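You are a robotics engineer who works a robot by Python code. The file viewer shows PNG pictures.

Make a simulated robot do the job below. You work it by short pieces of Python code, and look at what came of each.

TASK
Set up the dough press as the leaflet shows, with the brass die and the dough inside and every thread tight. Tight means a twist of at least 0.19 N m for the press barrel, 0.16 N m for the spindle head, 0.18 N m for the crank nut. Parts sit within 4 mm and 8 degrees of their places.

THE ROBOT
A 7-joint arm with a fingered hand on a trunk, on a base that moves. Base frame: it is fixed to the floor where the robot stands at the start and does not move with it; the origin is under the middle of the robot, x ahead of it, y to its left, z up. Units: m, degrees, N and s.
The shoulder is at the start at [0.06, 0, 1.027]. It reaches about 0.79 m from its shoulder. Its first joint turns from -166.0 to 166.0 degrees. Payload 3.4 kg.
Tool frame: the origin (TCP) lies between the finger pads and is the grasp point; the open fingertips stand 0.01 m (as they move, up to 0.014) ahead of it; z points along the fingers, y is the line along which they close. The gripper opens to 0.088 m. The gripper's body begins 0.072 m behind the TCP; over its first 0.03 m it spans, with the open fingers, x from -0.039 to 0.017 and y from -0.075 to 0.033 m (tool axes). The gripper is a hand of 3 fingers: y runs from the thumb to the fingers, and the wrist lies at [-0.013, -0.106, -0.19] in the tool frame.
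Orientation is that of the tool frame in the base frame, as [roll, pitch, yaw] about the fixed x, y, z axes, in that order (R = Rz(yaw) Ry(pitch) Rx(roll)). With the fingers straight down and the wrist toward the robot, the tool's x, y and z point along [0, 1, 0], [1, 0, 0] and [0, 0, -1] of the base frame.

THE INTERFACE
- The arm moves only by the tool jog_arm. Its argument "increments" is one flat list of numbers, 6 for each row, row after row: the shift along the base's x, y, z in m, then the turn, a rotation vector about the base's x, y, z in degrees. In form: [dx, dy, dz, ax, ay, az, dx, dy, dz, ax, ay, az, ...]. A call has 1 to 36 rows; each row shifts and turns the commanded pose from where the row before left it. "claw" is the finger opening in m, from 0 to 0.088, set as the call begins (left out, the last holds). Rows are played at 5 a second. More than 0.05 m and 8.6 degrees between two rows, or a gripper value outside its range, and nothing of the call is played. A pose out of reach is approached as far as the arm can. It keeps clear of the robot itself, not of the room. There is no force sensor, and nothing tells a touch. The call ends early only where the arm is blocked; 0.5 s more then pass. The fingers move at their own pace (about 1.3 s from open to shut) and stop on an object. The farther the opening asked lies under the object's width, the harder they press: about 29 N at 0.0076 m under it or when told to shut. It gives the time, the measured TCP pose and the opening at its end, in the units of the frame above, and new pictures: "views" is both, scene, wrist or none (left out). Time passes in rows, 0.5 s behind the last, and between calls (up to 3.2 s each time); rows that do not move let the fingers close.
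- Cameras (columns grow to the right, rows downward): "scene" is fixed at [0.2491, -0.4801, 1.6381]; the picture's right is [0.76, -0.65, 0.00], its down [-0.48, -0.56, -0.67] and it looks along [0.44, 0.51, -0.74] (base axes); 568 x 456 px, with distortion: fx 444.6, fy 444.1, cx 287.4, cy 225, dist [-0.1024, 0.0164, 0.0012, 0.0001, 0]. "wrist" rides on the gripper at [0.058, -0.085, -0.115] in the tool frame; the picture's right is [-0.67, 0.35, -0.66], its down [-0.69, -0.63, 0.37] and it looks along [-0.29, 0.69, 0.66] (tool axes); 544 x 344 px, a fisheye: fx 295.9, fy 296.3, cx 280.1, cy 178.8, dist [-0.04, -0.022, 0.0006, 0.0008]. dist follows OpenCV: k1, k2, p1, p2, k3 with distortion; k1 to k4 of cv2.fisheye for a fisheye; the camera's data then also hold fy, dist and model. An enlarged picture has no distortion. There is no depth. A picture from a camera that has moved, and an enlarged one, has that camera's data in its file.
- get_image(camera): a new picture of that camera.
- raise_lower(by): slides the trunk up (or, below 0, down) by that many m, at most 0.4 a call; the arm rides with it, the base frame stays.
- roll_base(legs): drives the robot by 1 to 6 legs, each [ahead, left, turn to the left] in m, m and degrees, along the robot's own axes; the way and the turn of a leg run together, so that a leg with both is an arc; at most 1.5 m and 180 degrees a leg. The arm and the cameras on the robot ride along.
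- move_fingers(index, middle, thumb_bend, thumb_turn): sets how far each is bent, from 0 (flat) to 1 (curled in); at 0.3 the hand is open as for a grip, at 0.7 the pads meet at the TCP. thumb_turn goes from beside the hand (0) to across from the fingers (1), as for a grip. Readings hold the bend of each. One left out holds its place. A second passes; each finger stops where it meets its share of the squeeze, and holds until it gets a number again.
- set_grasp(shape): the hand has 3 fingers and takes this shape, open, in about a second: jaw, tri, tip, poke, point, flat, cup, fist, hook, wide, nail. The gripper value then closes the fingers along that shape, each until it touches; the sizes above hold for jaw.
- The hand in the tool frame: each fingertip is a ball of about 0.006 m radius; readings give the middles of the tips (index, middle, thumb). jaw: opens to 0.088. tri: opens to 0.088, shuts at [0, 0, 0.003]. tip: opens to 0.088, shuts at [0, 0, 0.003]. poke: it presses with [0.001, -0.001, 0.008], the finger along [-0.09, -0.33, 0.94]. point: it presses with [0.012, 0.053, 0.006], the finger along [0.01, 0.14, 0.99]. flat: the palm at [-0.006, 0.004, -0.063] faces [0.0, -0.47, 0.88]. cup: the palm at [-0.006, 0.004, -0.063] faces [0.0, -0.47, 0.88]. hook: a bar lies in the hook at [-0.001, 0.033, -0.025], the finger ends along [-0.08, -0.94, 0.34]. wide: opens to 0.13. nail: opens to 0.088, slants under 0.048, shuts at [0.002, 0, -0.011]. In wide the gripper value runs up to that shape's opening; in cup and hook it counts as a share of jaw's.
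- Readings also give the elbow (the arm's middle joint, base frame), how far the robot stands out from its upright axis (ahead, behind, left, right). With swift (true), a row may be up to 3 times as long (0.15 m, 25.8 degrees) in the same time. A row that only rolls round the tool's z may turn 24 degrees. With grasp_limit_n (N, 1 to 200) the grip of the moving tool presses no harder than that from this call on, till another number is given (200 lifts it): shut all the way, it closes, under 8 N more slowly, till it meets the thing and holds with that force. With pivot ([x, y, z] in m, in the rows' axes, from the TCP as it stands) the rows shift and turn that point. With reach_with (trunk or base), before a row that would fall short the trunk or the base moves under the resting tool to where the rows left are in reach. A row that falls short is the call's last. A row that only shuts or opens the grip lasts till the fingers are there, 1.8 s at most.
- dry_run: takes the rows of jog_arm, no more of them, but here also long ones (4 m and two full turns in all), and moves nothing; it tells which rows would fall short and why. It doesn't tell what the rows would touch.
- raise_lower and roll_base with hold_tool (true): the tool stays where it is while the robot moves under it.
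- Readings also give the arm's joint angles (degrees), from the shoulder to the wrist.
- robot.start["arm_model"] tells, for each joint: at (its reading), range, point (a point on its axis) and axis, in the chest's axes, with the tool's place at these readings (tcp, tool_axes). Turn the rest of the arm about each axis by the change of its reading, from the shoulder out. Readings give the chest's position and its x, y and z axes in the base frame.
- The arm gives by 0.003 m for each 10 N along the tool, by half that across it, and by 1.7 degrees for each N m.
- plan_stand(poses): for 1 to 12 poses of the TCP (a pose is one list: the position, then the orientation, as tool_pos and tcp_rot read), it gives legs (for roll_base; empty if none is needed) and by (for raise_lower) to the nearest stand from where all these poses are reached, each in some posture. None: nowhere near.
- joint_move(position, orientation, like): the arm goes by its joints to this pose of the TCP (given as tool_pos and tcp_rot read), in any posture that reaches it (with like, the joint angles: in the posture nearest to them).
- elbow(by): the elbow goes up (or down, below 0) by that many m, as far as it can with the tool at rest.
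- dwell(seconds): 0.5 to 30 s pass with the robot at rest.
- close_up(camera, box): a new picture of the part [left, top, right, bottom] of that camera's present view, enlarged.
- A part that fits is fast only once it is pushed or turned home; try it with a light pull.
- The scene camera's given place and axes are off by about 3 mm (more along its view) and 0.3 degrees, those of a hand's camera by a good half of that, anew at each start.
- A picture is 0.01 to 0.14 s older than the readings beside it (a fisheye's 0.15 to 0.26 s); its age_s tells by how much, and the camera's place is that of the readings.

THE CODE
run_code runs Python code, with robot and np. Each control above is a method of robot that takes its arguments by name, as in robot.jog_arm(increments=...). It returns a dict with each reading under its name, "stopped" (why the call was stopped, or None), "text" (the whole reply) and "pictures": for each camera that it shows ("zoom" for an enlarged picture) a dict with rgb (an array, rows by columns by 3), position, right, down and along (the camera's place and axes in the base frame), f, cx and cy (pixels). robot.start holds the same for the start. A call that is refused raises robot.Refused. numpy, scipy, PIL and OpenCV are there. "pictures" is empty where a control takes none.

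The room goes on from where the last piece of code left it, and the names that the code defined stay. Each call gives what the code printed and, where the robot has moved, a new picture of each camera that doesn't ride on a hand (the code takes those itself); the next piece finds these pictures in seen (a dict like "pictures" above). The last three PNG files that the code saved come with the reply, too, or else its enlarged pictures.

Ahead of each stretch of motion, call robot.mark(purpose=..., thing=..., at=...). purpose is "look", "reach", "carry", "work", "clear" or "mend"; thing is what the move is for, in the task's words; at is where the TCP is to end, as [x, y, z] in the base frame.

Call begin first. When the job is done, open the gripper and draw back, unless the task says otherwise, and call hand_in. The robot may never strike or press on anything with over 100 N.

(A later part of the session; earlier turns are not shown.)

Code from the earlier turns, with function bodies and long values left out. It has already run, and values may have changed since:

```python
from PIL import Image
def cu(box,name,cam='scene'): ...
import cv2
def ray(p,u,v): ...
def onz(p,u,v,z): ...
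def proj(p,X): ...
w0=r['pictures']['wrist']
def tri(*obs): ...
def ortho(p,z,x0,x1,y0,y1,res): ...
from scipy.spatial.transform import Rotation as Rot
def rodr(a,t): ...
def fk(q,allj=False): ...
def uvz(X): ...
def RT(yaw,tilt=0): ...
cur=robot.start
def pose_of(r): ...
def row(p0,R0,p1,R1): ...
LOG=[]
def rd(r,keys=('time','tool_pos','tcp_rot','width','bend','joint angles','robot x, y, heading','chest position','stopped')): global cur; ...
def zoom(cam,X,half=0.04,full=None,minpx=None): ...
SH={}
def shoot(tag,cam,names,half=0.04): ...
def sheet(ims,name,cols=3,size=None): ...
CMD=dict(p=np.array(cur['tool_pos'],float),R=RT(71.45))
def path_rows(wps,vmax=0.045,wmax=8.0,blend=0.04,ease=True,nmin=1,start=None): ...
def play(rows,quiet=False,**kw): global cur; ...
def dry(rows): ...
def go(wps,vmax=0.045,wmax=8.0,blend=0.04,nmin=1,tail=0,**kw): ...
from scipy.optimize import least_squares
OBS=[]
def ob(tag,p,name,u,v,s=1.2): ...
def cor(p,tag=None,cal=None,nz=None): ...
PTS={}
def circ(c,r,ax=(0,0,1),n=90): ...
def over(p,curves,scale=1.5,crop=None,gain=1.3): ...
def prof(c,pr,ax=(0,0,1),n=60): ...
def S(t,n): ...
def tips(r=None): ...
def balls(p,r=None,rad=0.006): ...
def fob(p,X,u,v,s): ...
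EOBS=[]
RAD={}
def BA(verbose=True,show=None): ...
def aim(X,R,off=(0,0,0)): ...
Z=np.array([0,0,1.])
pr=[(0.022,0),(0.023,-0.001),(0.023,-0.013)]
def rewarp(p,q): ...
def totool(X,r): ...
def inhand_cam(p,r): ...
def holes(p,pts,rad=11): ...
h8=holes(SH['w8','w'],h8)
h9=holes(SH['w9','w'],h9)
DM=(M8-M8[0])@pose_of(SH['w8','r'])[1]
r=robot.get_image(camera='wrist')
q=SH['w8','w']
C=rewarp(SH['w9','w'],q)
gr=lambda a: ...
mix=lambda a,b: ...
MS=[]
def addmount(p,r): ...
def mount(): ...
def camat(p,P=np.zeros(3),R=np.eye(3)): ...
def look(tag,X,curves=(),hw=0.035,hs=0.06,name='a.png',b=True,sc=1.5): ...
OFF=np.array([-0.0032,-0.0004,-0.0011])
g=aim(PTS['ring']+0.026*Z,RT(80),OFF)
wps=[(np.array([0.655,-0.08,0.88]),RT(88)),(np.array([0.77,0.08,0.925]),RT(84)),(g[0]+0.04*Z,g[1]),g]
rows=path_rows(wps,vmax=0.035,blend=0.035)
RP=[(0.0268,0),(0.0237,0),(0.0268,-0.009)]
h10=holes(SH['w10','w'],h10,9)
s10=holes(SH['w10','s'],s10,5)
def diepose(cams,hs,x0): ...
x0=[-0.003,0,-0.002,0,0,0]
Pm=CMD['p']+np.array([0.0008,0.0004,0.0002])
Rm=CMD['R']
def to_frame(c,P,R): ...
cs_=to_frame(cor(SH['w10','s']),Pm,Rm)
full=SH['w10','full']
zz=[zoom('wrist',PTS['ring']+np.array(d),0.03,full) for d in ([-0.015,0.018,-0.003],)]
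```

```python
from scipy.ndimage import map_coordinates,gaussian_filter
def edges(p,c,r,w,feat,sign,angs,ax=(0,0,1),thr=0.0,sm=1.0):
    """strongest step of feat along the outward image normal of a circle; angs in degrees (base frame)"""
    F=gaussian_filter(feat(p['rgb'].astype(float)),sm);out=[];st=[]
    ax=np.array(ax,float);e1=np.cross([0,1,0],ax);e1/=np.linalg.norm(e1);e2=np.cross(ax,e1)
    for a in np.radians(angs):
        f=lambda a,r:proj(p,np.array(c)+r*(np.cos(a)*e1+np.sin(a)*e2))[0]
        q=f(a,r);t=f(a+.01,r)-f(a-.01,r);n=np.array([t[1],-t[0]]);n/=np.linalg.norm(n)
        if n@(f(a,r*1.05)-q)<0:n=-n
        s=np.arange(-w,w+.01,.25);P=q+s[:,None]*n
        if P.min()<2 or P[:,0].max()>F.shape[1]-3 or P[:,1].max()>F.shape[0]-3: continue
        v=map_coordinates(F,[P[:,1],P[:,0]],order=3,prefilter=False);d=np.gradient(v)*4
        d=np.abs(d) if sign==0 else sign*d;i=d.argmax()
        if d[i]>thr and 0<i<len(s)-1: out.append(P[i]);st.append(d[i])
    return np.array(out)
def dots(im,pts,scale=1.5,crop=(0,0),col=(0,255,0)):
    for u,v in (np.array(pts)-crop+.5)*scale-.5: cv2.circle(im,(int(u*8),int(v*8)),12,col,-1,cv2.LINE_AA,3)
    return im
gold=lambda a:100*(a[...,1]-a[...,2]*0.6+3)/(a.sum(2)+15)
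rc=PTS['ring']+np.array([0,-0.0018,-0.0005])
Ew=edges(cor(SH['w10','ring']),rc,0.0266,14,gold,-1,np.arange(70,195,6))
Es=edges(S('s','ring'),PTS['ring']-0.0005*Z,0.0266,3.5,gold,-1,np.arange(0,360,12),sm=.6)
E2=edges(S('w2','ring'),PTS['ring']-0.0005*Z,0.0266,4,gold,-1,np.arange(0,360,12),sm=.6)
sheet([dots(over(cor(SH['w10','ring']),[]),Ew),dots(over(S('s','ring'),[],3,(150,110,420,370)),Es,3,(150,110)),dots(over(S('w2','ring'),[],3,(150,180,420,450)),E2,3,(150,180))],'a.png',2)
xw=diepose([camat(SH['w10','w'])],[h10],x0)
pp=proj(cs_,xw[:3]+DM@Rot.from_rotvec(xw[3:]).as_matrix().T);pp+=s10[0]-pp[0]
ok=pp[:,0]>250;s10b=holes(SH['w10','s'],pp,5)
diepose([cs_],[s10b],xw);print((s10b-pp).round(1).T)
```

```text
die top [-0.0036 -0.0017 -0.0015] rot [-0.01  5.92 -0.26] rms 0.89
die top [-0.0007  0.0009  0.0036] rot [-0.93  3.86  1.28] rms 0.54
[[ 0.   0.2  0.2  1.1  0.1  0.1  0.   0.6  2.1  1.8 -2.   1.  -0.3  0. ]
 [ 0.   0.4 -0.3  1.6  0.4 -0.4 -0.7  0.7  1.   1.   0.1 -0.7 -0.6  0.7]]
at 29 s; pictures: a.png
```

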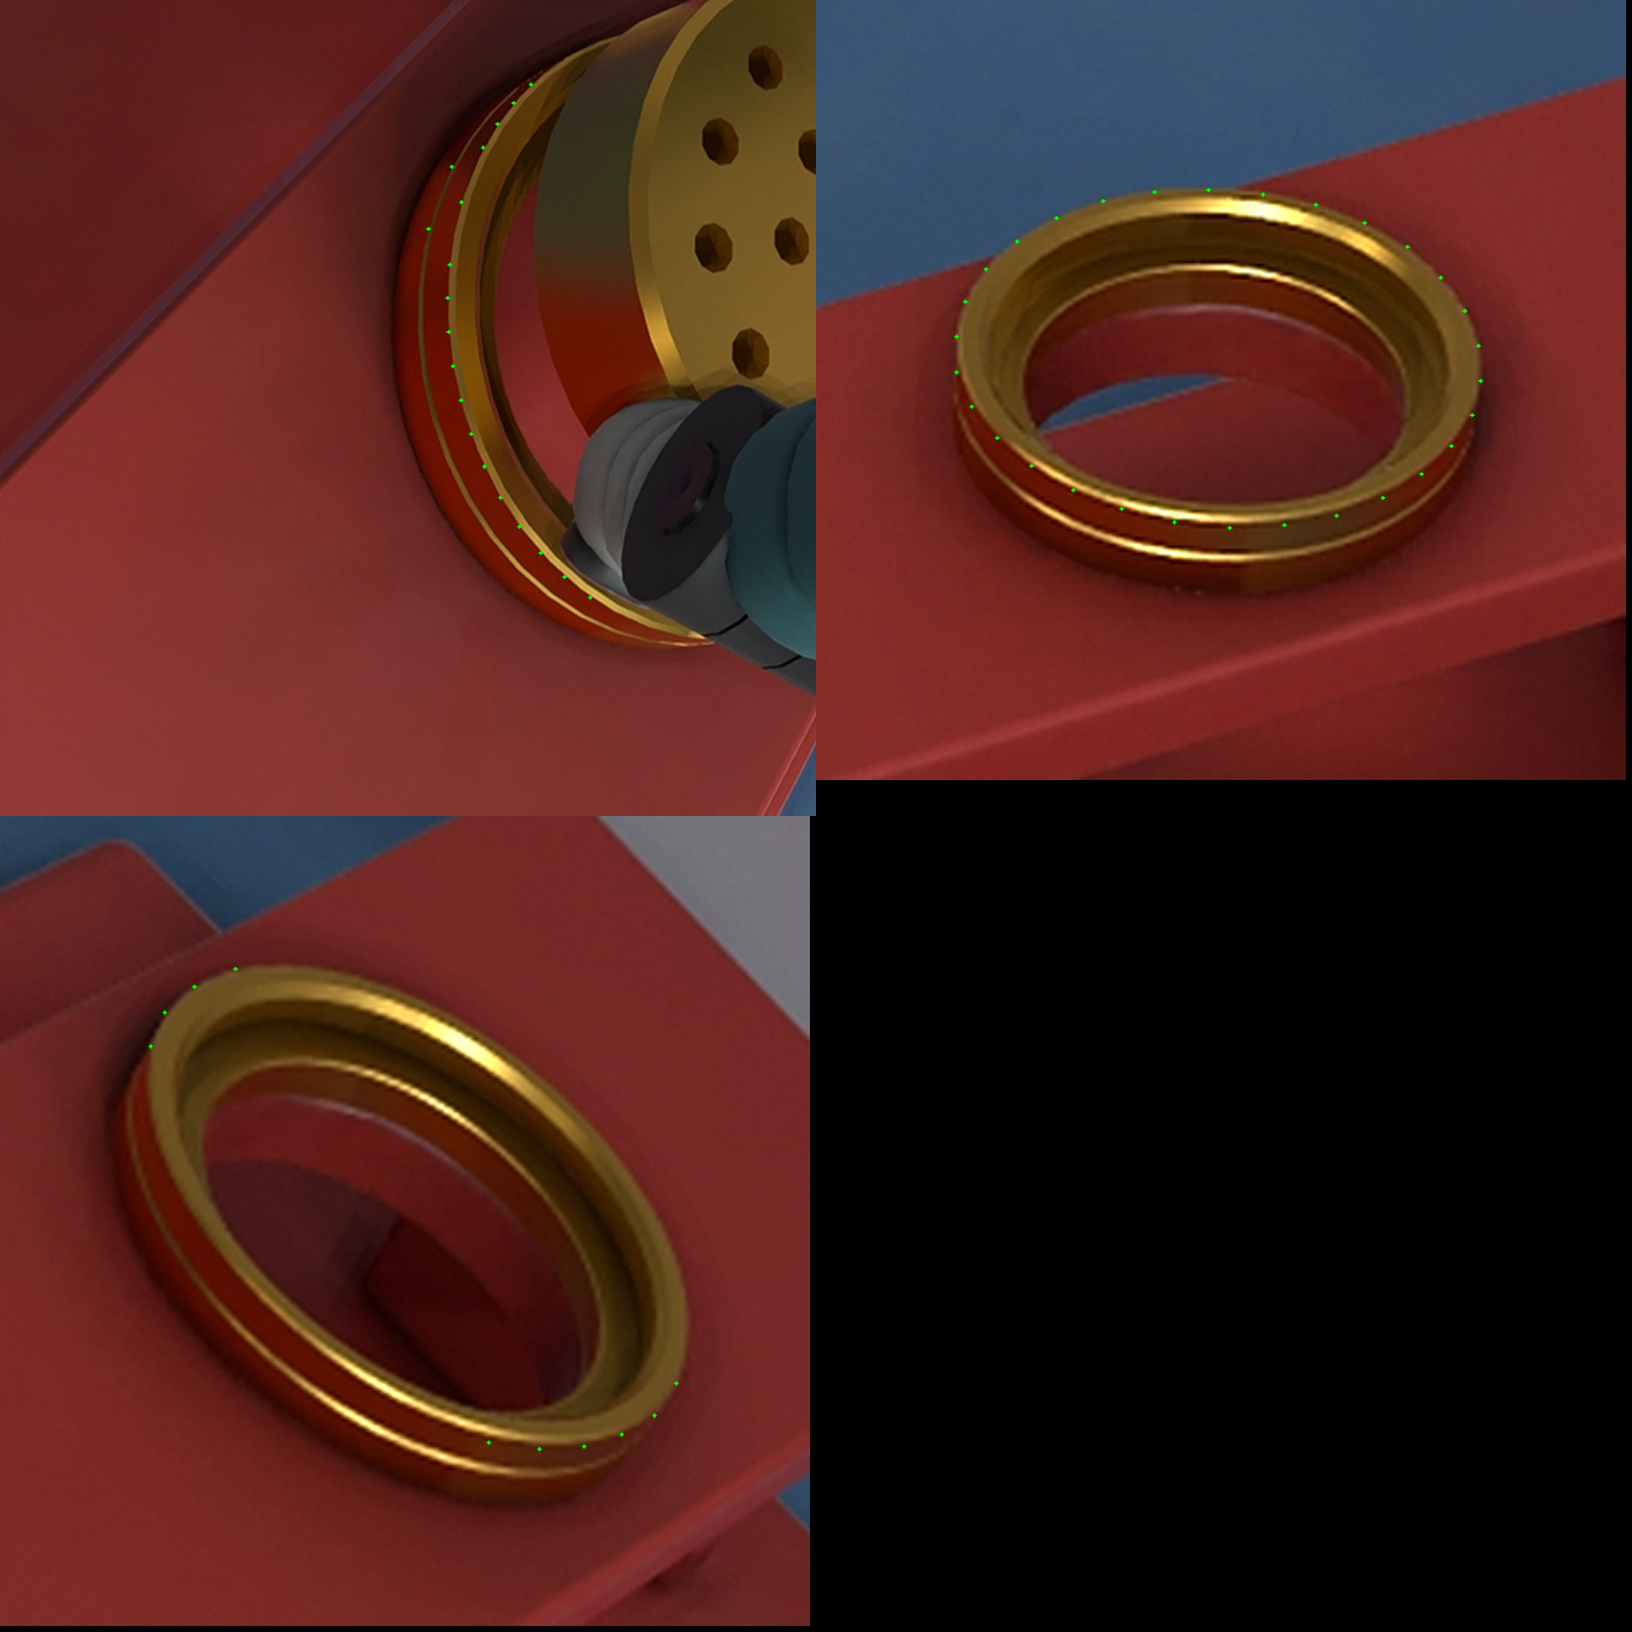

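```python
def eob(tag,p,name,rname,dz,pts,s): EOBS.append((tag,{k:w for k,w in p.items() if k!='rgb'},name,rname,dz,np.array(pts),s))
Ew2=np.array([e for e in Ew if not (e[0]*1.5<455 and e[1]*1.5<240)])
RAD['ring']=0.0266
OBS[:]=[o for o in OBS if not (o[2]=='ring' and o[0]=='s')]
eob('w10',SH['w10','ring'],'ring','ring',-0.0005,Ew2,0.0003);eob('s',SH['s','ring'],'ring','ring',-0.0005,Es,0.0008)
ob('w10',SH['w10','w'],'die10',*h10[0],1.0);ob('s',SH['w10','s'],'die10',*s10[0],0.8)
ob('w5',SH['w5','w'],'die2',416/1.5,367/1.5,1.5)
BA(show=['ring','die10','die2','barrel'])
print('die top - ring',(PTS['die10']-PTS['ring']).round(4),'expected from hand',(Pm+Rm@xw[:3]).round(4))
```

```text
scene [-1.34  3.71  1.72] [-0.207 -0.086 -0.217]
wrist [-0.14  0.7   0.58] [-0.087  0.045 -0.03 ]
sd wrist [0.55 0.49 0.85] [0.07 0.08 0.08]
w2 [ 0.41 -0.27 -0.22] [-0.085  0.006 -0.067]
w3 [0.4  0.24 0.53] [ 0.097 -0.041  0.02 ]
w4 [-0.41  0.22 -0.1 ] [0.    0.006 0.011]
w5 [-0.04  0.   -0.03] [ 0.  0. -0.]
barrel [0.6448 0.1788 0.8809] [0.9  0.99 1.41]
die10 [0.9696 0.1773 0.8672] [0.85 0.73 1.07]
die2 [ 0.6369 -0.0925  0.786 ] [0.63 0.54 0.92]
ring [0.9681 0.1756 0.8466] [0.82 0.69 1.12]
{'ring': np.float64(0.02678)}
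rms 0.55 []
die top - ring [0.0015 0.0018 0.0206] expected from hand [0.9695 0.1774 0.8685]
at 29 s; pictures: none, as the robot has not moved
```

```python
top_cmd=CMD['p']+CMD['R']@xw[:3]
R1=CMD['R']@Rot.from_euler('y',-5.0,degrees=True).as_matrix()
t1=top_cmd+np.array([-0.0015,-0.0018,-0.003]);t2=top_cmd+np.array([-0.0015,-0.0018,-0.0098])
robot.mark(purpose='carry',thing='brass die',at=[float(x) for x in t2-R1@xw[:3]])
go([(t1-R1@xw[:3],R1),(t2-R1@xw[:3],R1)],vmax=0.003,wmax=3,blend=0.001)
look('w11',PTS['ring']+0.005*Z,prof(PTS['ring'],RP)+prof(PTS['ring']+0.0105*Z,pr),hw=0.04,hs=0.05,b=False)
```

```text
{'time': 31.4, 'tool_pos': [0.9706, 0.178, 0.8565], 'tcp_rot': [179.8, 4.9, 80.1], 'width': 0.0381, 'bend': [0.53, 0.52, 0.53, 1.0], 'fingertips': [[0.0044, 0.0238, 0.0029], [-0.0089, 0.0256, 0.003], [0.0, -0.0267, 0.0036]], 'joint angles': [-12.0, 62.5, -17.6, 66.9, 41.0, 17.6, -37.0], 'stopped': None}
   meas-cmd mm [ 1.1 -0.4 -0.2] deg [ 0.06 -0.21  0.12] w 0.0381 t 31.4
   cam-cmd mm [-0.1 -0.4  1.6] [ 0.04 -0.19  0.17]
at 31 s; pictures: scene, a.png
```

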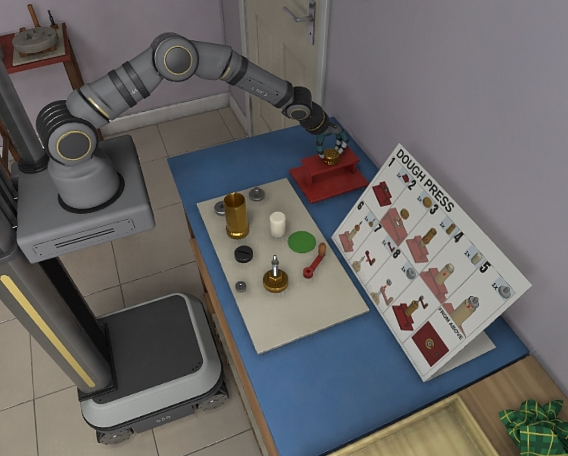

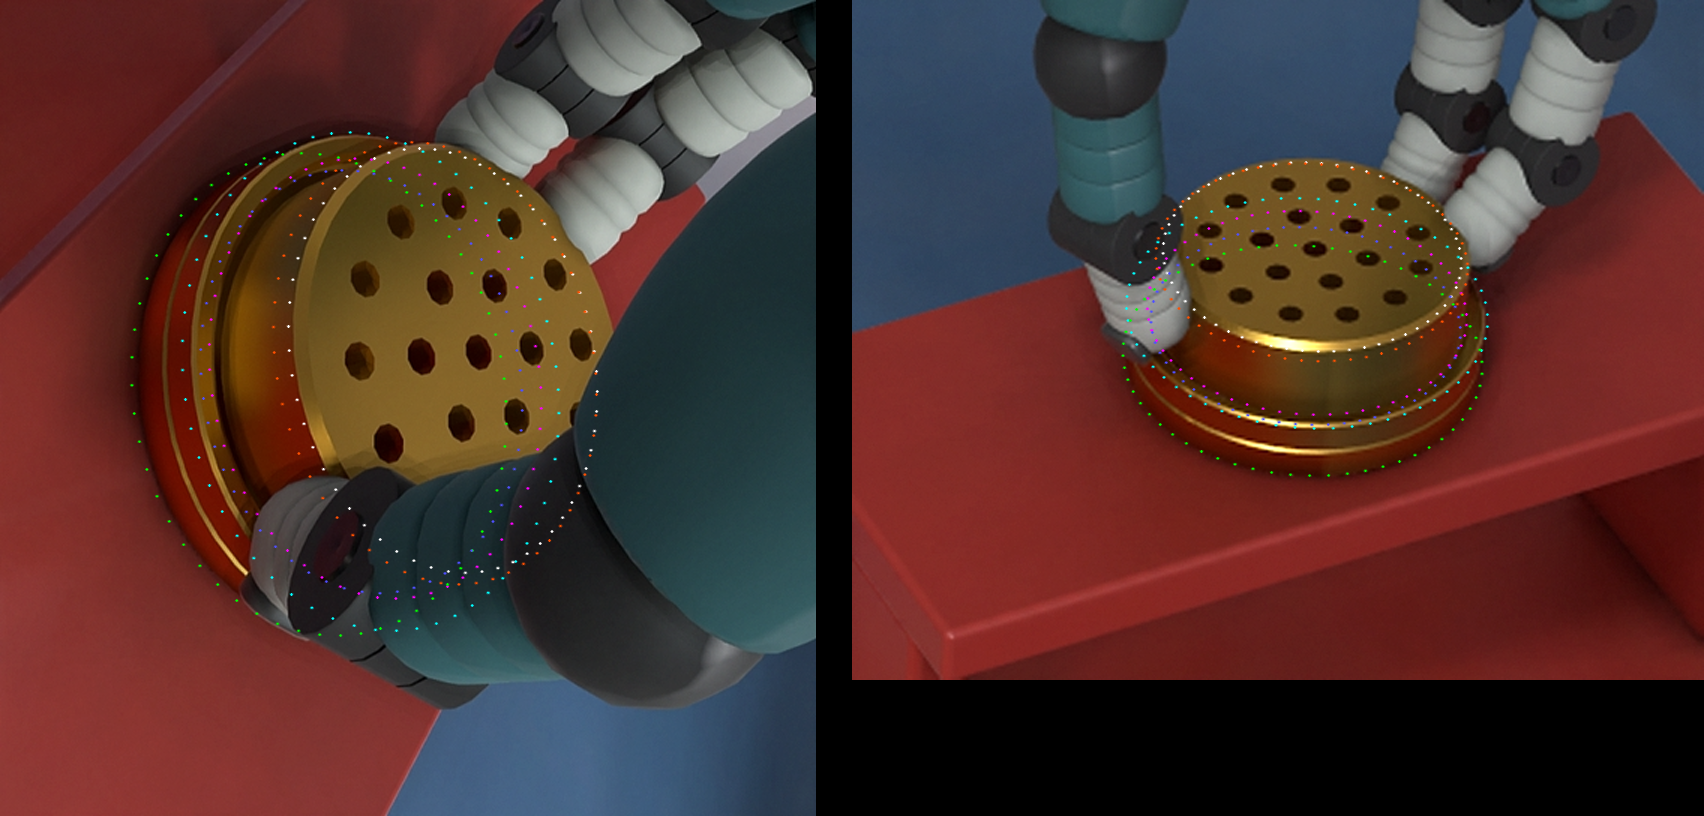

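```python
robot.mark(purpose='clear',thing='brass die',at=[float(x) for x in CMD['p']+0.04*Z])
play([[0]*6],claw=0.056)
BIAS=np.array([0.0005,0,0.001])
g=aim(PTS['barrel']+0.022*Z,RT(90),(-0.001,0,0))
wps=[(CMD['p']+np.array([-0.004,0,0.05]),RT(82)),(np.array([0.78,0.18,0.935]),RT(87)),(g[0]+0.025*Z,g[1]),g]
rows=path_rows(wps,vmax=0.04,blend=0.03);dry(rows)
robot.mark(purpose='reach',thing='press barrel',at=[float(x) for x in g[0]-0.037*Z])
play(rows,claw=0.068)
BP=[(0.0255,0),(0.0235,0),(0.0255,-0.09),(0.031,-0.093),(0.031,-0.108)]
look('w12',PTS['barrel']-0.02*Z,prof(PTS['barrel'],BP),hw=0.06,hs=0.075,b=False)
zs=zoom('scene',PTS['ring'],0.05);SH['s12','ring']=zs
sheet([over(cor(zs),prof(PTS['ring'],RP)+prof(PTS['ring']+0.0095*Z,pr[:2]))],'b.png')
```

```text
{'time': 32.6, 'tool_pos': [0.9703, 0.1775, 0.8565], 'tcp_rot': [179.7, 4.9, 80.1], 'width': 0.0561, 'bend': [0.45, 0.45, 0.45, 0.99], 'fingertips': [[0.005, 0.0347, 0.0031], [-0.0096, 0.0339, 0.0029], [-0.0004, -0.0336, 0.0028]], 'joint angles': [-11.9, 62.4, -17.5, 66.9, 41.0, 17.6, -37.1], 'stopped': None}
   meas-cmd mm [ 0.8 -0.9 -0.2] deg [ 0.05 -0.31  0.13] w 0.0561 t 32.6
12 every row is in reach
{'time': 36.3, 'tool_pos': [0.6463, 0.181, 0.9027], 'tcp_rot': [-179.9, -0.1, 90.0], 'width': 0.0681, 'bend': [0.39, 0.4, 0.39, 0.99], 'fingertips': [[0.0062, 0.0399, 0.0028], [-0.0099, 0.039, 0.0031], [0.0006, -0.04, 0.004]], 'joint angles': [48.6, 12.7, 19.0, 144.1, 93.8, 23.2, -138.3], 'stopped': None}
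   meas-cmd mm [2.  1.2 0.8] deg [0.1 0.1 0. ] w 0.0681 t 36.3
   cam-cmd mm [2.  0.4 1. ] [0.13 0.04 0.  ]
at 36 s; pictures: scene, a.png, b.png
```

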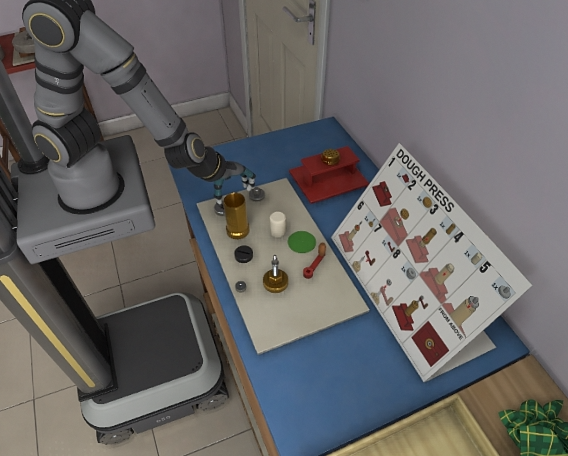

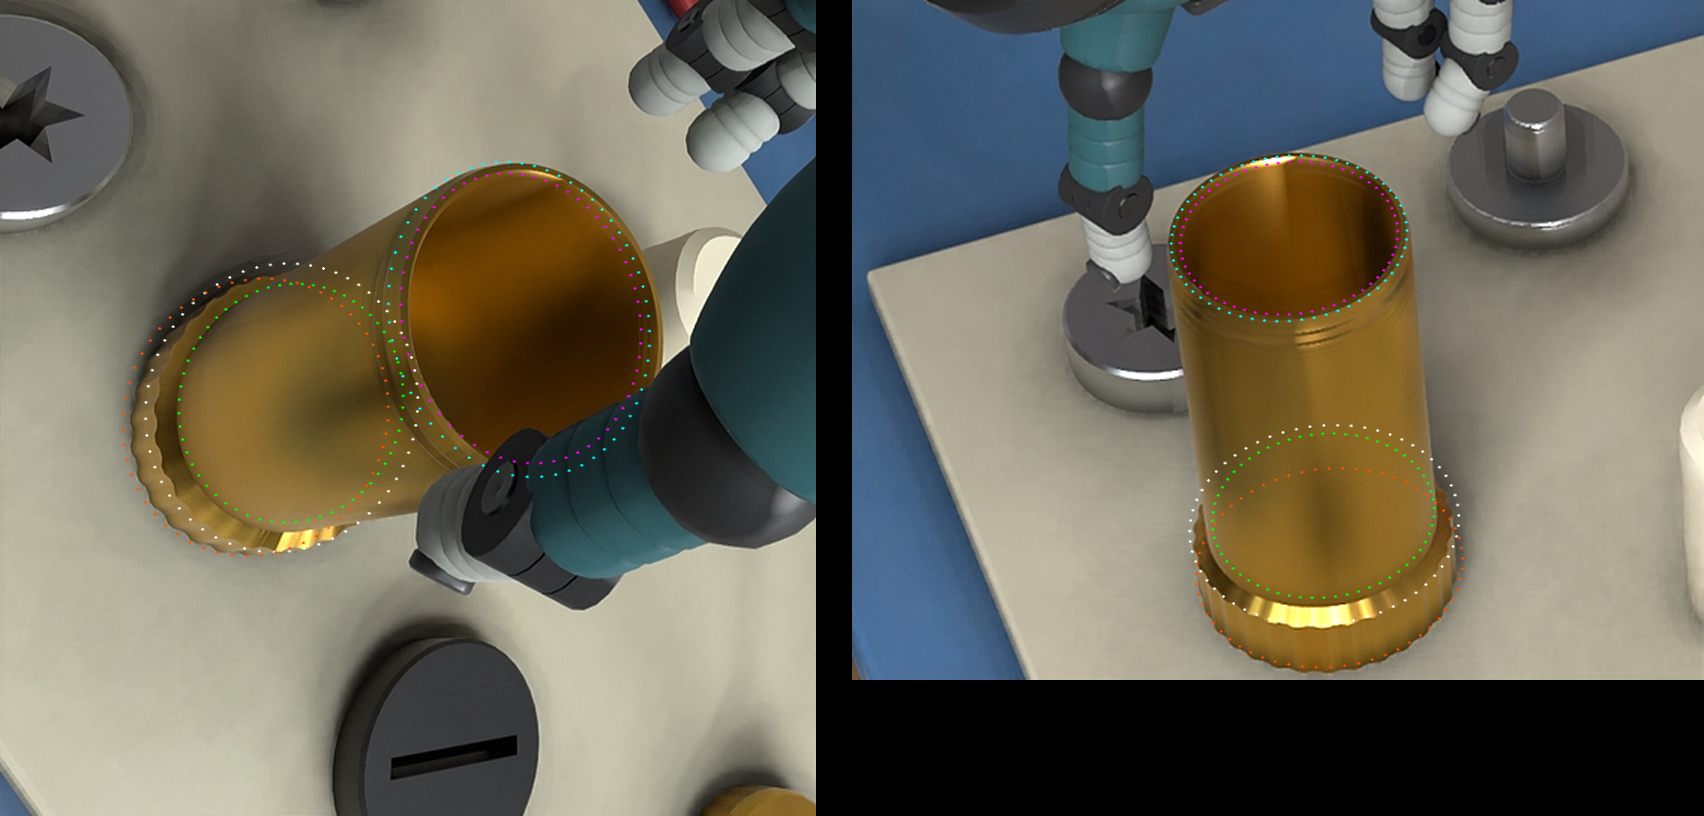

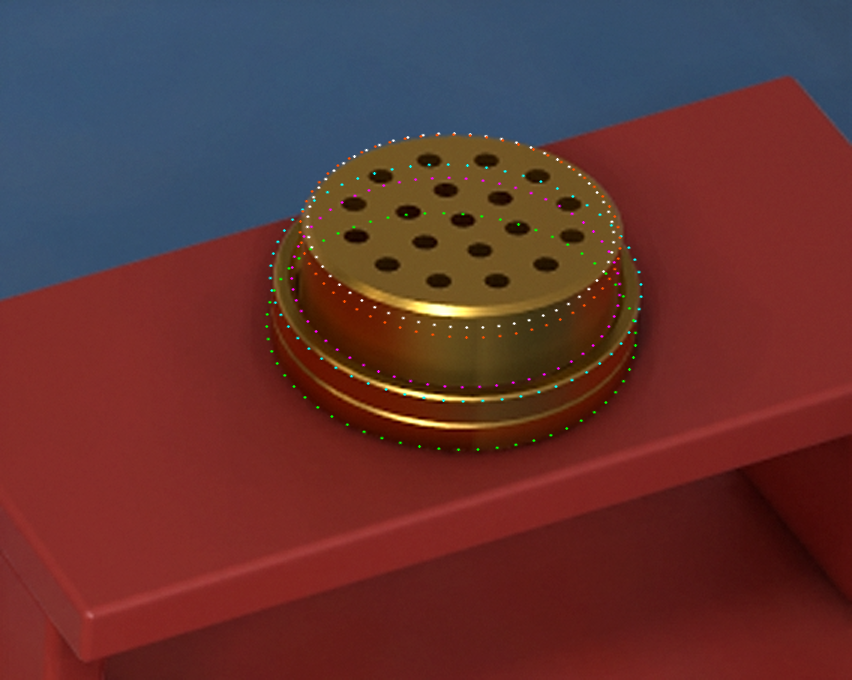

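```python
# full hole model in the die's frame (z down, like the tool at pick)
ang=lambda v:np.degrees(np.arctan2(v[1],v[0]))
print([ (round(np.linalg.norm(m)*1000,1),round(ang(m))) for m in DM])
def dots_auto(p,c0,R=75,rad=5):
    g_=gr(p['rgb']).astype(np.float32);bg=cv2.morphologyEx(g_,cv2.MORPH_CLOSE,np.ones((4*rad+3,4*rad+3)))
    m=(g_<0.7*bg).astype(np.uint8);n,lab,st,ce=cv2.connectedComponentsWithStats(m)
    return np.array([ce[i] for i in range(1,n) if rad*rad<st[i,4]<12*rad*rad and st[i,2]<5*rad and st[i,3]<5*rad and np.linalg.norm(ce[i]-c0)<R])
def diefit(p,c0,X0,R=85,rad=5):
    h=dots_auto(p,np.array(c0),R,rad);best=None
    for a0 in range(0,360,60):
        def model(x):
            a=x[3]+np.radians(np.arange(6)*60);b=x[3]+np.radians(np.arange(11)*360/11)
            M=np.vstack([[0,0,0],0.00805*np.c_[np.cos(a),np.sin(a),0*a],0.0161*np.c_[np.cos(b),np.sin(b),0*b]])
            return np.array([x[0],x[1],X0[2]])+M@Rot.from_rotvec([x[4],x[5],0]).as_matrix().T*(1+x[2])
        def f(x):
            q=proj(p,model(x));i=np.linalg.norm(h[:,None]-q[None],axis=2).argmin(1);return np.r_[(q[i]-h).ravel(),x[2]/0.02]
        for da in (0,20,40):
            Xc=onz(p,*c0,X0[2]);s=least_squares(f,[Xc[0],Xc[1],0,np.radians(a0+da),0,0],x_scale=[1e-3,1e-3,.01,.02,.02,.02],loss='soft_l1',f_scale=.5)
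            if best is None or s.cost<best.cost: best=s
    x=best.x;n=Rot.from_rotvec([x[4],x[5],0]).as_matrix()[:,2];print(len(h),'centre',x[:2].round(4),'scale',x[2].round(3),'spin',np.degrees(x[3]).round(1),'normal tilt xy deg',np.degrees(n[:2]).round(2),'rms',best.fun.std().round(2));return x
diefit(S('s','die'),(287,223.5),PTS['die'],60,4)
diefit(S('s4','die'),(291,199),PTS['die2'],70,4)
diefit(cor(SH['w10','s']),s10[0],PTS['die10'],70)
diefit(cor(SH['w11','s']),((1315-852)/1.5,248/1.5),PTS['ring']+0.0108*Z)
x=diefit(S('s12','ring'),(463/1.5,220/1.5),PTS['ring']+0.0108*Z)
for dz in (0.009,0.010,0.011,0.012,0.013): print(dz,(onz(S('s12','ring'),463/1.5,220/1.5,PTS['ring'][2]+dz)-PTS['ring']).round(4))
zr=zoom('wrist',PTS['ring'],0.03,SH['w12','full']);
zs2=zoom('scene',PTS['ring'],0.035)
sheet([over(zs2,[],1.6,gain=1.7)]+([over(zr,[],1.6,gain=1.7)] if zr else []),'a.png',2)
```

```text
[(np.float64(0.0), 0), (np.float64(8.1), -43), (np.float64(8.0), 137), (np.float64(8.4), 16), (np.float64(8.0), 77), (np.float64(8.0), -103), (np.float64(8.0), -163), (np.float64(16.2), -43), (np.float64(16.4), -15), (np.float64(16.1), 15), (np.float64(16.1), -73), (np.float64(16.0), 107), (np.float64(16.0), 137), (np.float64(16.0), 77)]
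19 centre [ 0.5375 -0.0973] scale -0.028 spin 126.6 normal tilt xy deg [-2.01  0.41] rms 4.08
19 centre [ 0.6373 -0.0928] scale -0.036 spin 309.5 normal tilt xy deg [-1.71 -1.06] rms 4.47
20 centre [0.9696 0.1769] scale -0.025 spin 300.3 normal tilt xy deg [-2.94 -3.91] rms 4.35
19 centre [0.9695 0.1759] scale -0.022 spin 301.8 normal tilt xy deg [-0.07  1.35] rms 4.48
20 centre [0.9684 0.176 ] scale -0.024 spin 120.8 normal tilt xy deg [1.07 5.22] rms 5.54
0.009 [0.0022 0.0015 0.009 ]
0.01 [0.0013 0.0007 0.01  ]
0.011 [ 0.0003 -0.0002  0.011 ]
0.012 [-0.0006 -0.001   0.012 ]
0.013 [-0.0015 -0.0018  0.013 ]
at 36 s; pictures: a.png
```

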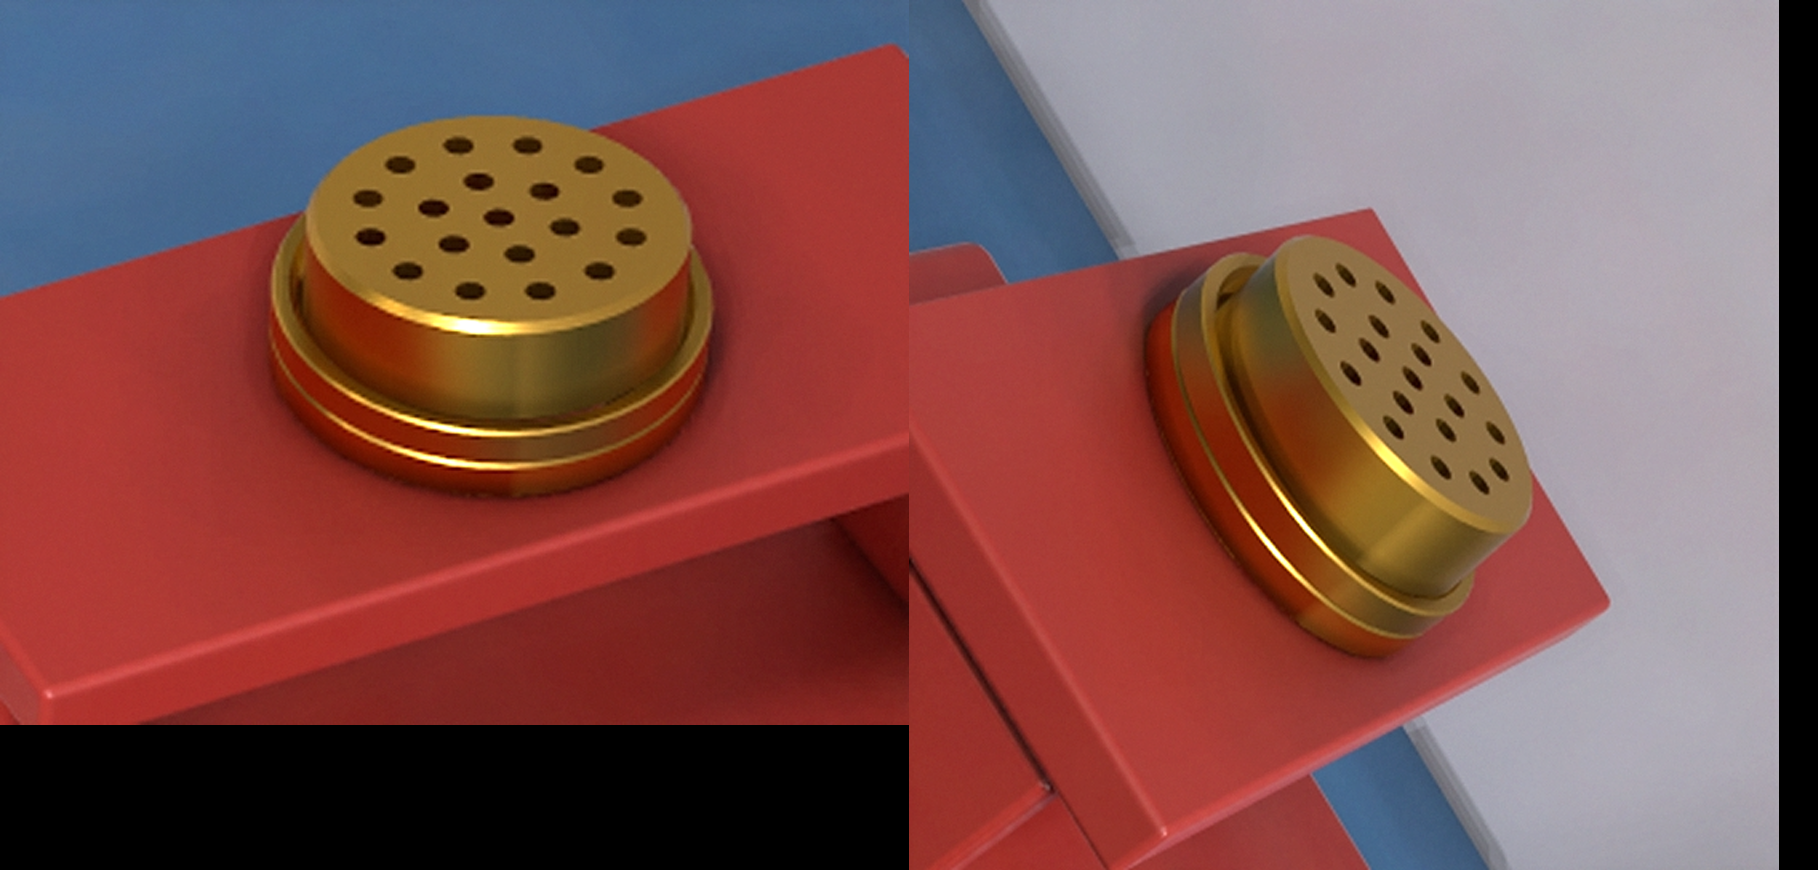

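```python
def diemodel(x):
    a=x[3]+np.radians(np.arange(6)*60);b=x[3]+np.radians(np.arange(12)*30)
    M=np.vstack([[0,0,0],0.00803*np.c_[np.cos(a),np.sin(a),0*a],0.01606*np.c_[np.cos(b),np.sin(b),0*b]])
    return np.array(x[:3])+M@Rot.from_rotvec([x[4],x[5],0]).as_matrix().T
def diefit(ps,hs,X0,zs=0.002):
    best=None
    def f(x):
        o=[[(x[2]-X0[2])/zs]]
        for p,h in zip(ps,hs):
            q=proj(p,diemodel(x));i=np.linalg.norm(h[:,None]-q[None],axis=2).argmin(1);o.append((q[i]-h).ravel())
        return np.concatenate(o)
    for a0 in range(0,60,10):
        s=least_squares(f,[*X0,np.radians(a0),0,0],x_scale=[1e-3,1e-3,1e-3,.02,.02,.02],loss='soft_l1',f_scale=.5)
        if best is None or s.cost<best.cost: best=s
    x=best.x;n=Rot.from_rotvec([x[4],x[5],0]).as_matrix()[:,2];print([len(h) for h in hs],'centre',x[:3].round(4),'spin',np.degrees(x[3]).round(1),'normal tilt xy deg',np.degrees(n[:2]).round(2),'rms',np.median(np.abs(best.fun)).round(2));return x
p=S('s','die');diefit([p],[dots_auto(p,np.array([287,223.5]),60,4)],PTS['die'])
p=S('s4','die');diefit([p],[dots_auto(p,np.array([291,199]),68,4)],PTS['die2'])
p=cor(SH['w10','s']);diefit([p],[dots_auto(p,s10[0],66,5)],PTS['die10'])
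p=cor(SH['w11','s']);c0=np.array([(1315-852)/1.5,248/1.5]);diefit([p],[dots_auto(p,c0,78,5)],onz(p,*c0,0.8575))
p=cor(zs2);c0=np.array([499,217])/1.6;hS=dots_auto(p,c0,90,6);diefit([p],[hS],onz(p,*c0,0.8575))
hW=(np.array([(1412,378),(1379,326),(1369,350),(1403,402),(1446,429),(1454,405),(1422,353),(1346,274),(1324,284),(1325,321),(1351,373),(1394,428),(1441,467),(1479,482),(1499,469),(1495,432),(1470,382),(1431,331),(1385,291)])-[909,0])/1.6
pw=cor(zr);diefit([pw],[hW],onz(pw,*hW[0],0.8575))
x=diefit([p,pw],[hS,hW],onz(p,*c0,0.8575),zs=1);print(x[:3]-PTS['ring'])
```

```text
[19] centre [ 0.538  -0.0974  0.7853] spin 8.1 normal tilt xy deg [0.57 0.34] rms 0.07
[19] centre [ 0.6373 -0.092   0.785 ] spin 70.4 normal tilt xy deg [0.49 0.23] rms 0.07
[20] centre [0.97   0.1778 0.8664] spin 3.2 normal tilt xy deg [-0.34 -4.56] rms 0.08
[19] centre [0.9699 0.1767 0.8567] spin 62.8 normal tilt xy deg [0.49 1.33] rms 0.06
[19] centre [0.9697 0.1767 0.8563] spin 63.1 normal tilt xy deg [2.73 4.7 ] rms 0.1
[19] centre [0.9714 0.175  0.858 ] spin 3.2 normal tilt xy deg [2.22 4.6 ] rms 0.19
[19, 19] centre [0.968  0.1754 0.8591] spin 3.1 normal tilt xy deg [2.44 4.24] rms 0.63
[-0.00014007 -0.0001968   0.01257219]
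at 36 s; pictures: none, as the robot has not moved
```

```python
for n in ('dough','piston','black','barrel','nut'):
    z=zoom('wrist',PTS[n],0.035,SH['w12','full'])
    if z is not None: SH['w12',n]=z
SH['w12','ring']=zr
ob('w12',zr,'die12',*hW[0],1.5);ob('s',zs2,'die12',*hS[np.linalg.norm(hS-c0,axis=1).argmin()],0.8)
hdir=np.array([-0.5,-0.87,0]);BIAS=np.array([0.0006,-0.0002,0.0005])
P1=np.array([*PTS['ring'][:2],0.8705])+0.009*hdir;P2=np.array([*PTS['ring'][:2],0.8630])+0.007*hdir
robot.mark(purpose='mend',thing='brass die',at=[float(x) for x in P2])
a1=aim(P1,RT(78));a2=aim(P2,RT(78))
rows=path_rows([(np.array([0.72,0.178,0.925]),RT(87)),(a1[0]+np.array([-0.01,0,0.035]),RT(78)),a1],vmax=0.04,blend=0.03)
rows+=path_rows([a2],vmax=0.003,start=a1,ease=False);dry(rows)
play(rows,claw=0.004)
look('w13',PTS['ring']+0.008*Z,prof(PTS['ring'],RP)+prof(PTS['ring']+0.0105*Z,pr[:2]),hw=0.04,hs=0.04,b=False)
```

```text
14 every row is in reach
{'time': 39.5, 'tool_pos': [0.9679, 0.1682, 0.8653], 'tcp_rot': [179.8, 0.0, 78.0], 'width': 0.0031, 'bend': [0.68, 0.68, 0.69, 1.0], 'fingertips': [[0.0045, 0.008, 0.0042], [-0.0095, 0.0085, 0.0035], [-0.0003, -0.0092, 0.0028]], 'joint angles': [-9.3, 61.8, -17.5, 66.3, 48.2, 21.2, -41.2], 'stopped': None}
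   meas-cmd mm [ 3.9 -1.5  2.8] deg [-0.04 -0.2   0.  ] w 0.0031 t 39.5
   cam-cmd mm [ 2.7 -0.1  3.4] [-0.03 -0.11 -0.13]
at 40 s; pictures: scene, a.png
```

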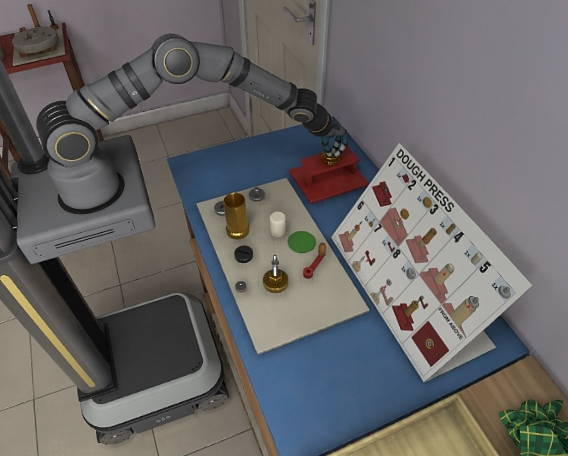

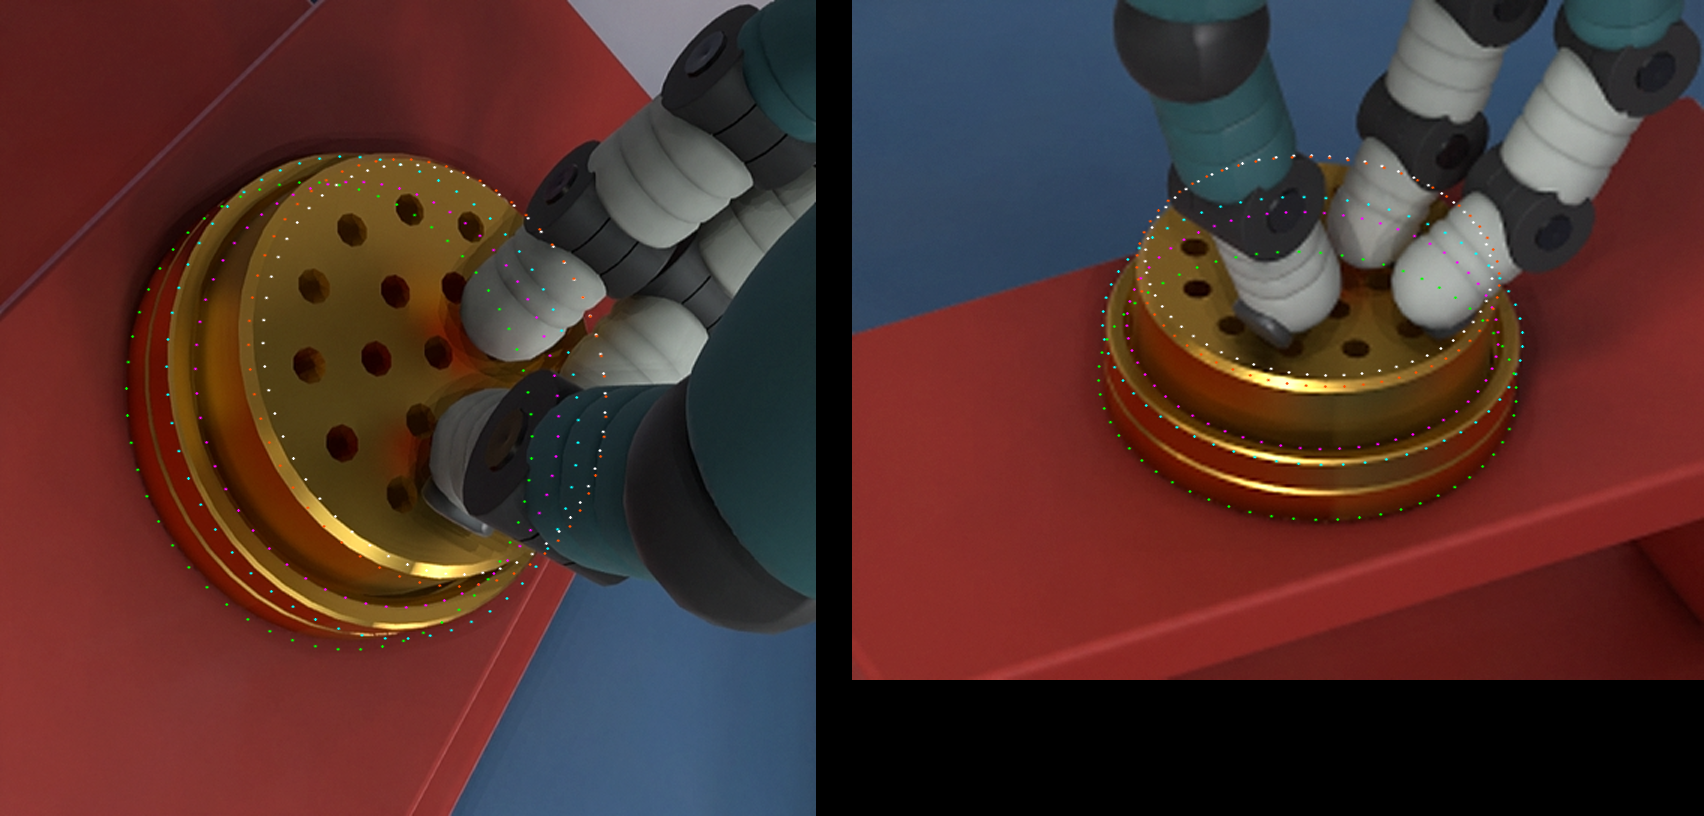

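```python
lum=lambda a:a.mean(2)
pw=S('w12','barrel');ps=cor(SH['w12','s'])
cb=PTS['barrel']+np.array([0,-0.001,0])
def facing(p,c): d=p['position']-c;return np.degrees(np.arctan2(d[1],d[0]))
aw=facing(pw,cb);as_=facing(ps,cb);print(aw,as_)
Ewo=edges(pw,cb,0.0253,14,gold,-1,np.arange(aw+95,aw+175,6));Ewi=edges(pw,cb,0.0243,14,lum,1,np.arange(aw-75,aw+30,6))
Eso=edges(ps,cb,0.0253,4,gold,-1,np.arange(as_+95,as_+268,8),sm=.6);Esi=edges(ps,cb,0.0243,4,lum,1,np.arange(as_-75,as_+78,8),sm=.6)
sheet([dots(dots(over(pw,[]),Ewo),Ewi,col=(255,0,255)),dots(dots(over(ps,[],4,(190,80,390,250)),Eso,4,(190,80)),Esi,4,(190,80),col=(255,0,255))],'a.png',2)
```

```text
144.33104533099254 -121.14050080168627
at 40 s; pictures: a.png
```

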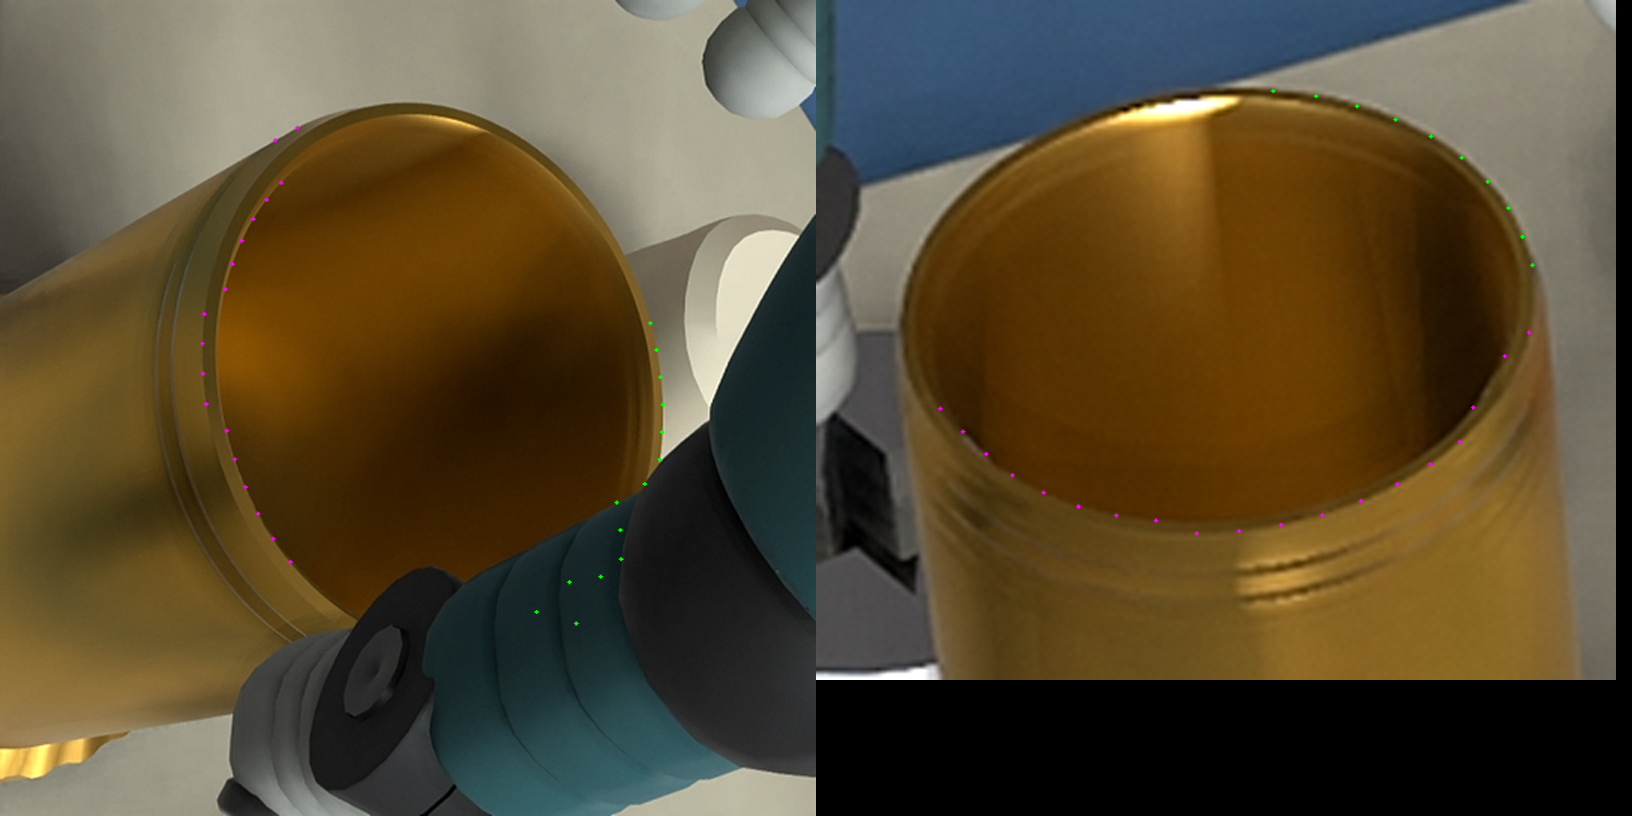

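```python
def px(pts,sc=1.5,crop=(0,0),off=(0,0)): return (np.array(pts,float)-off+.5)/sc-.5+crop
RAD['bar']=0.0253
OBS[:]=[o for o in OBS if o[2]!='barrel']
eob('w12',SH['w12','barrel'],'barrel','bar',0,px([(410,102),(480,115),(540,155),(590,212),(626,268),(651,325),(663,404),(660,459),(203,343),(206,404),(204,314),(203,374)]),0.0003)
eob('s',SH['w12','s'],'barrel','bar',0,px([(1273,88),(1357,103),(1431,133),(1490,179),(1534,263),(1197,533),(1240,531),(1323,516),(1398,485),(902,315),(930,226),(1000,158),(1100,111),(1190,91)],4,(190,80),(816,0)),0.0004)
BA(show=['ring','die12','barrel','piston','dough'])
BP=[(RAD['bar'],0),(0.026,-0.091),(0.0305,-0.0955),(0.0305,-0.1085)]
sheet([over(cor(SH['w12','w'],'w12'),prof(PTS['barrel'],BP)),over(cor(SH['w12','s']),prof(PTS['barrel'],BP))],'a.png',2)
```

```text
scene [-1.91  4.37  1.91] [-0.165 -0.058 -0.244]
wrist [-0.16  0.62  0.47] [-0.105  0.043 -0.019]
sd wrist [0.54 0.48 0.85] [0.07 0.08 0.08]
w2 [ 0.44 -0.26 -0.2 ] [-0.086 -0.01  -0.056]
w3 [0.45 0.25 0.51] [ 0.096 -0.044  0.023]
w4 [-0.38  0.21 -0.08] [-0.     0.005  0.012]
w5 [0.02 0.02 0.01] [ 0. -0.  0.]
barrel [0.6437 0.1775 0.8832] [0.68 0.6  0.97]
die12 [0.9677 0.1751 0.8587] [1.05 0.86 1.2 ]
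dough [0.7199 0.107  0.8302] [0.84 0.81 1.22]
piston [0.7605 0.2475 0.7999] [0.96 0.79 1.3 ]
ring [0.9681 0.1757 0.8469] [0.8  0.67 1.06]
{'bar': np.float64(0.02567), 'ring': np.float64(0.02679)}
rms 0.55 []
at 40 s; pictures: a.png
```

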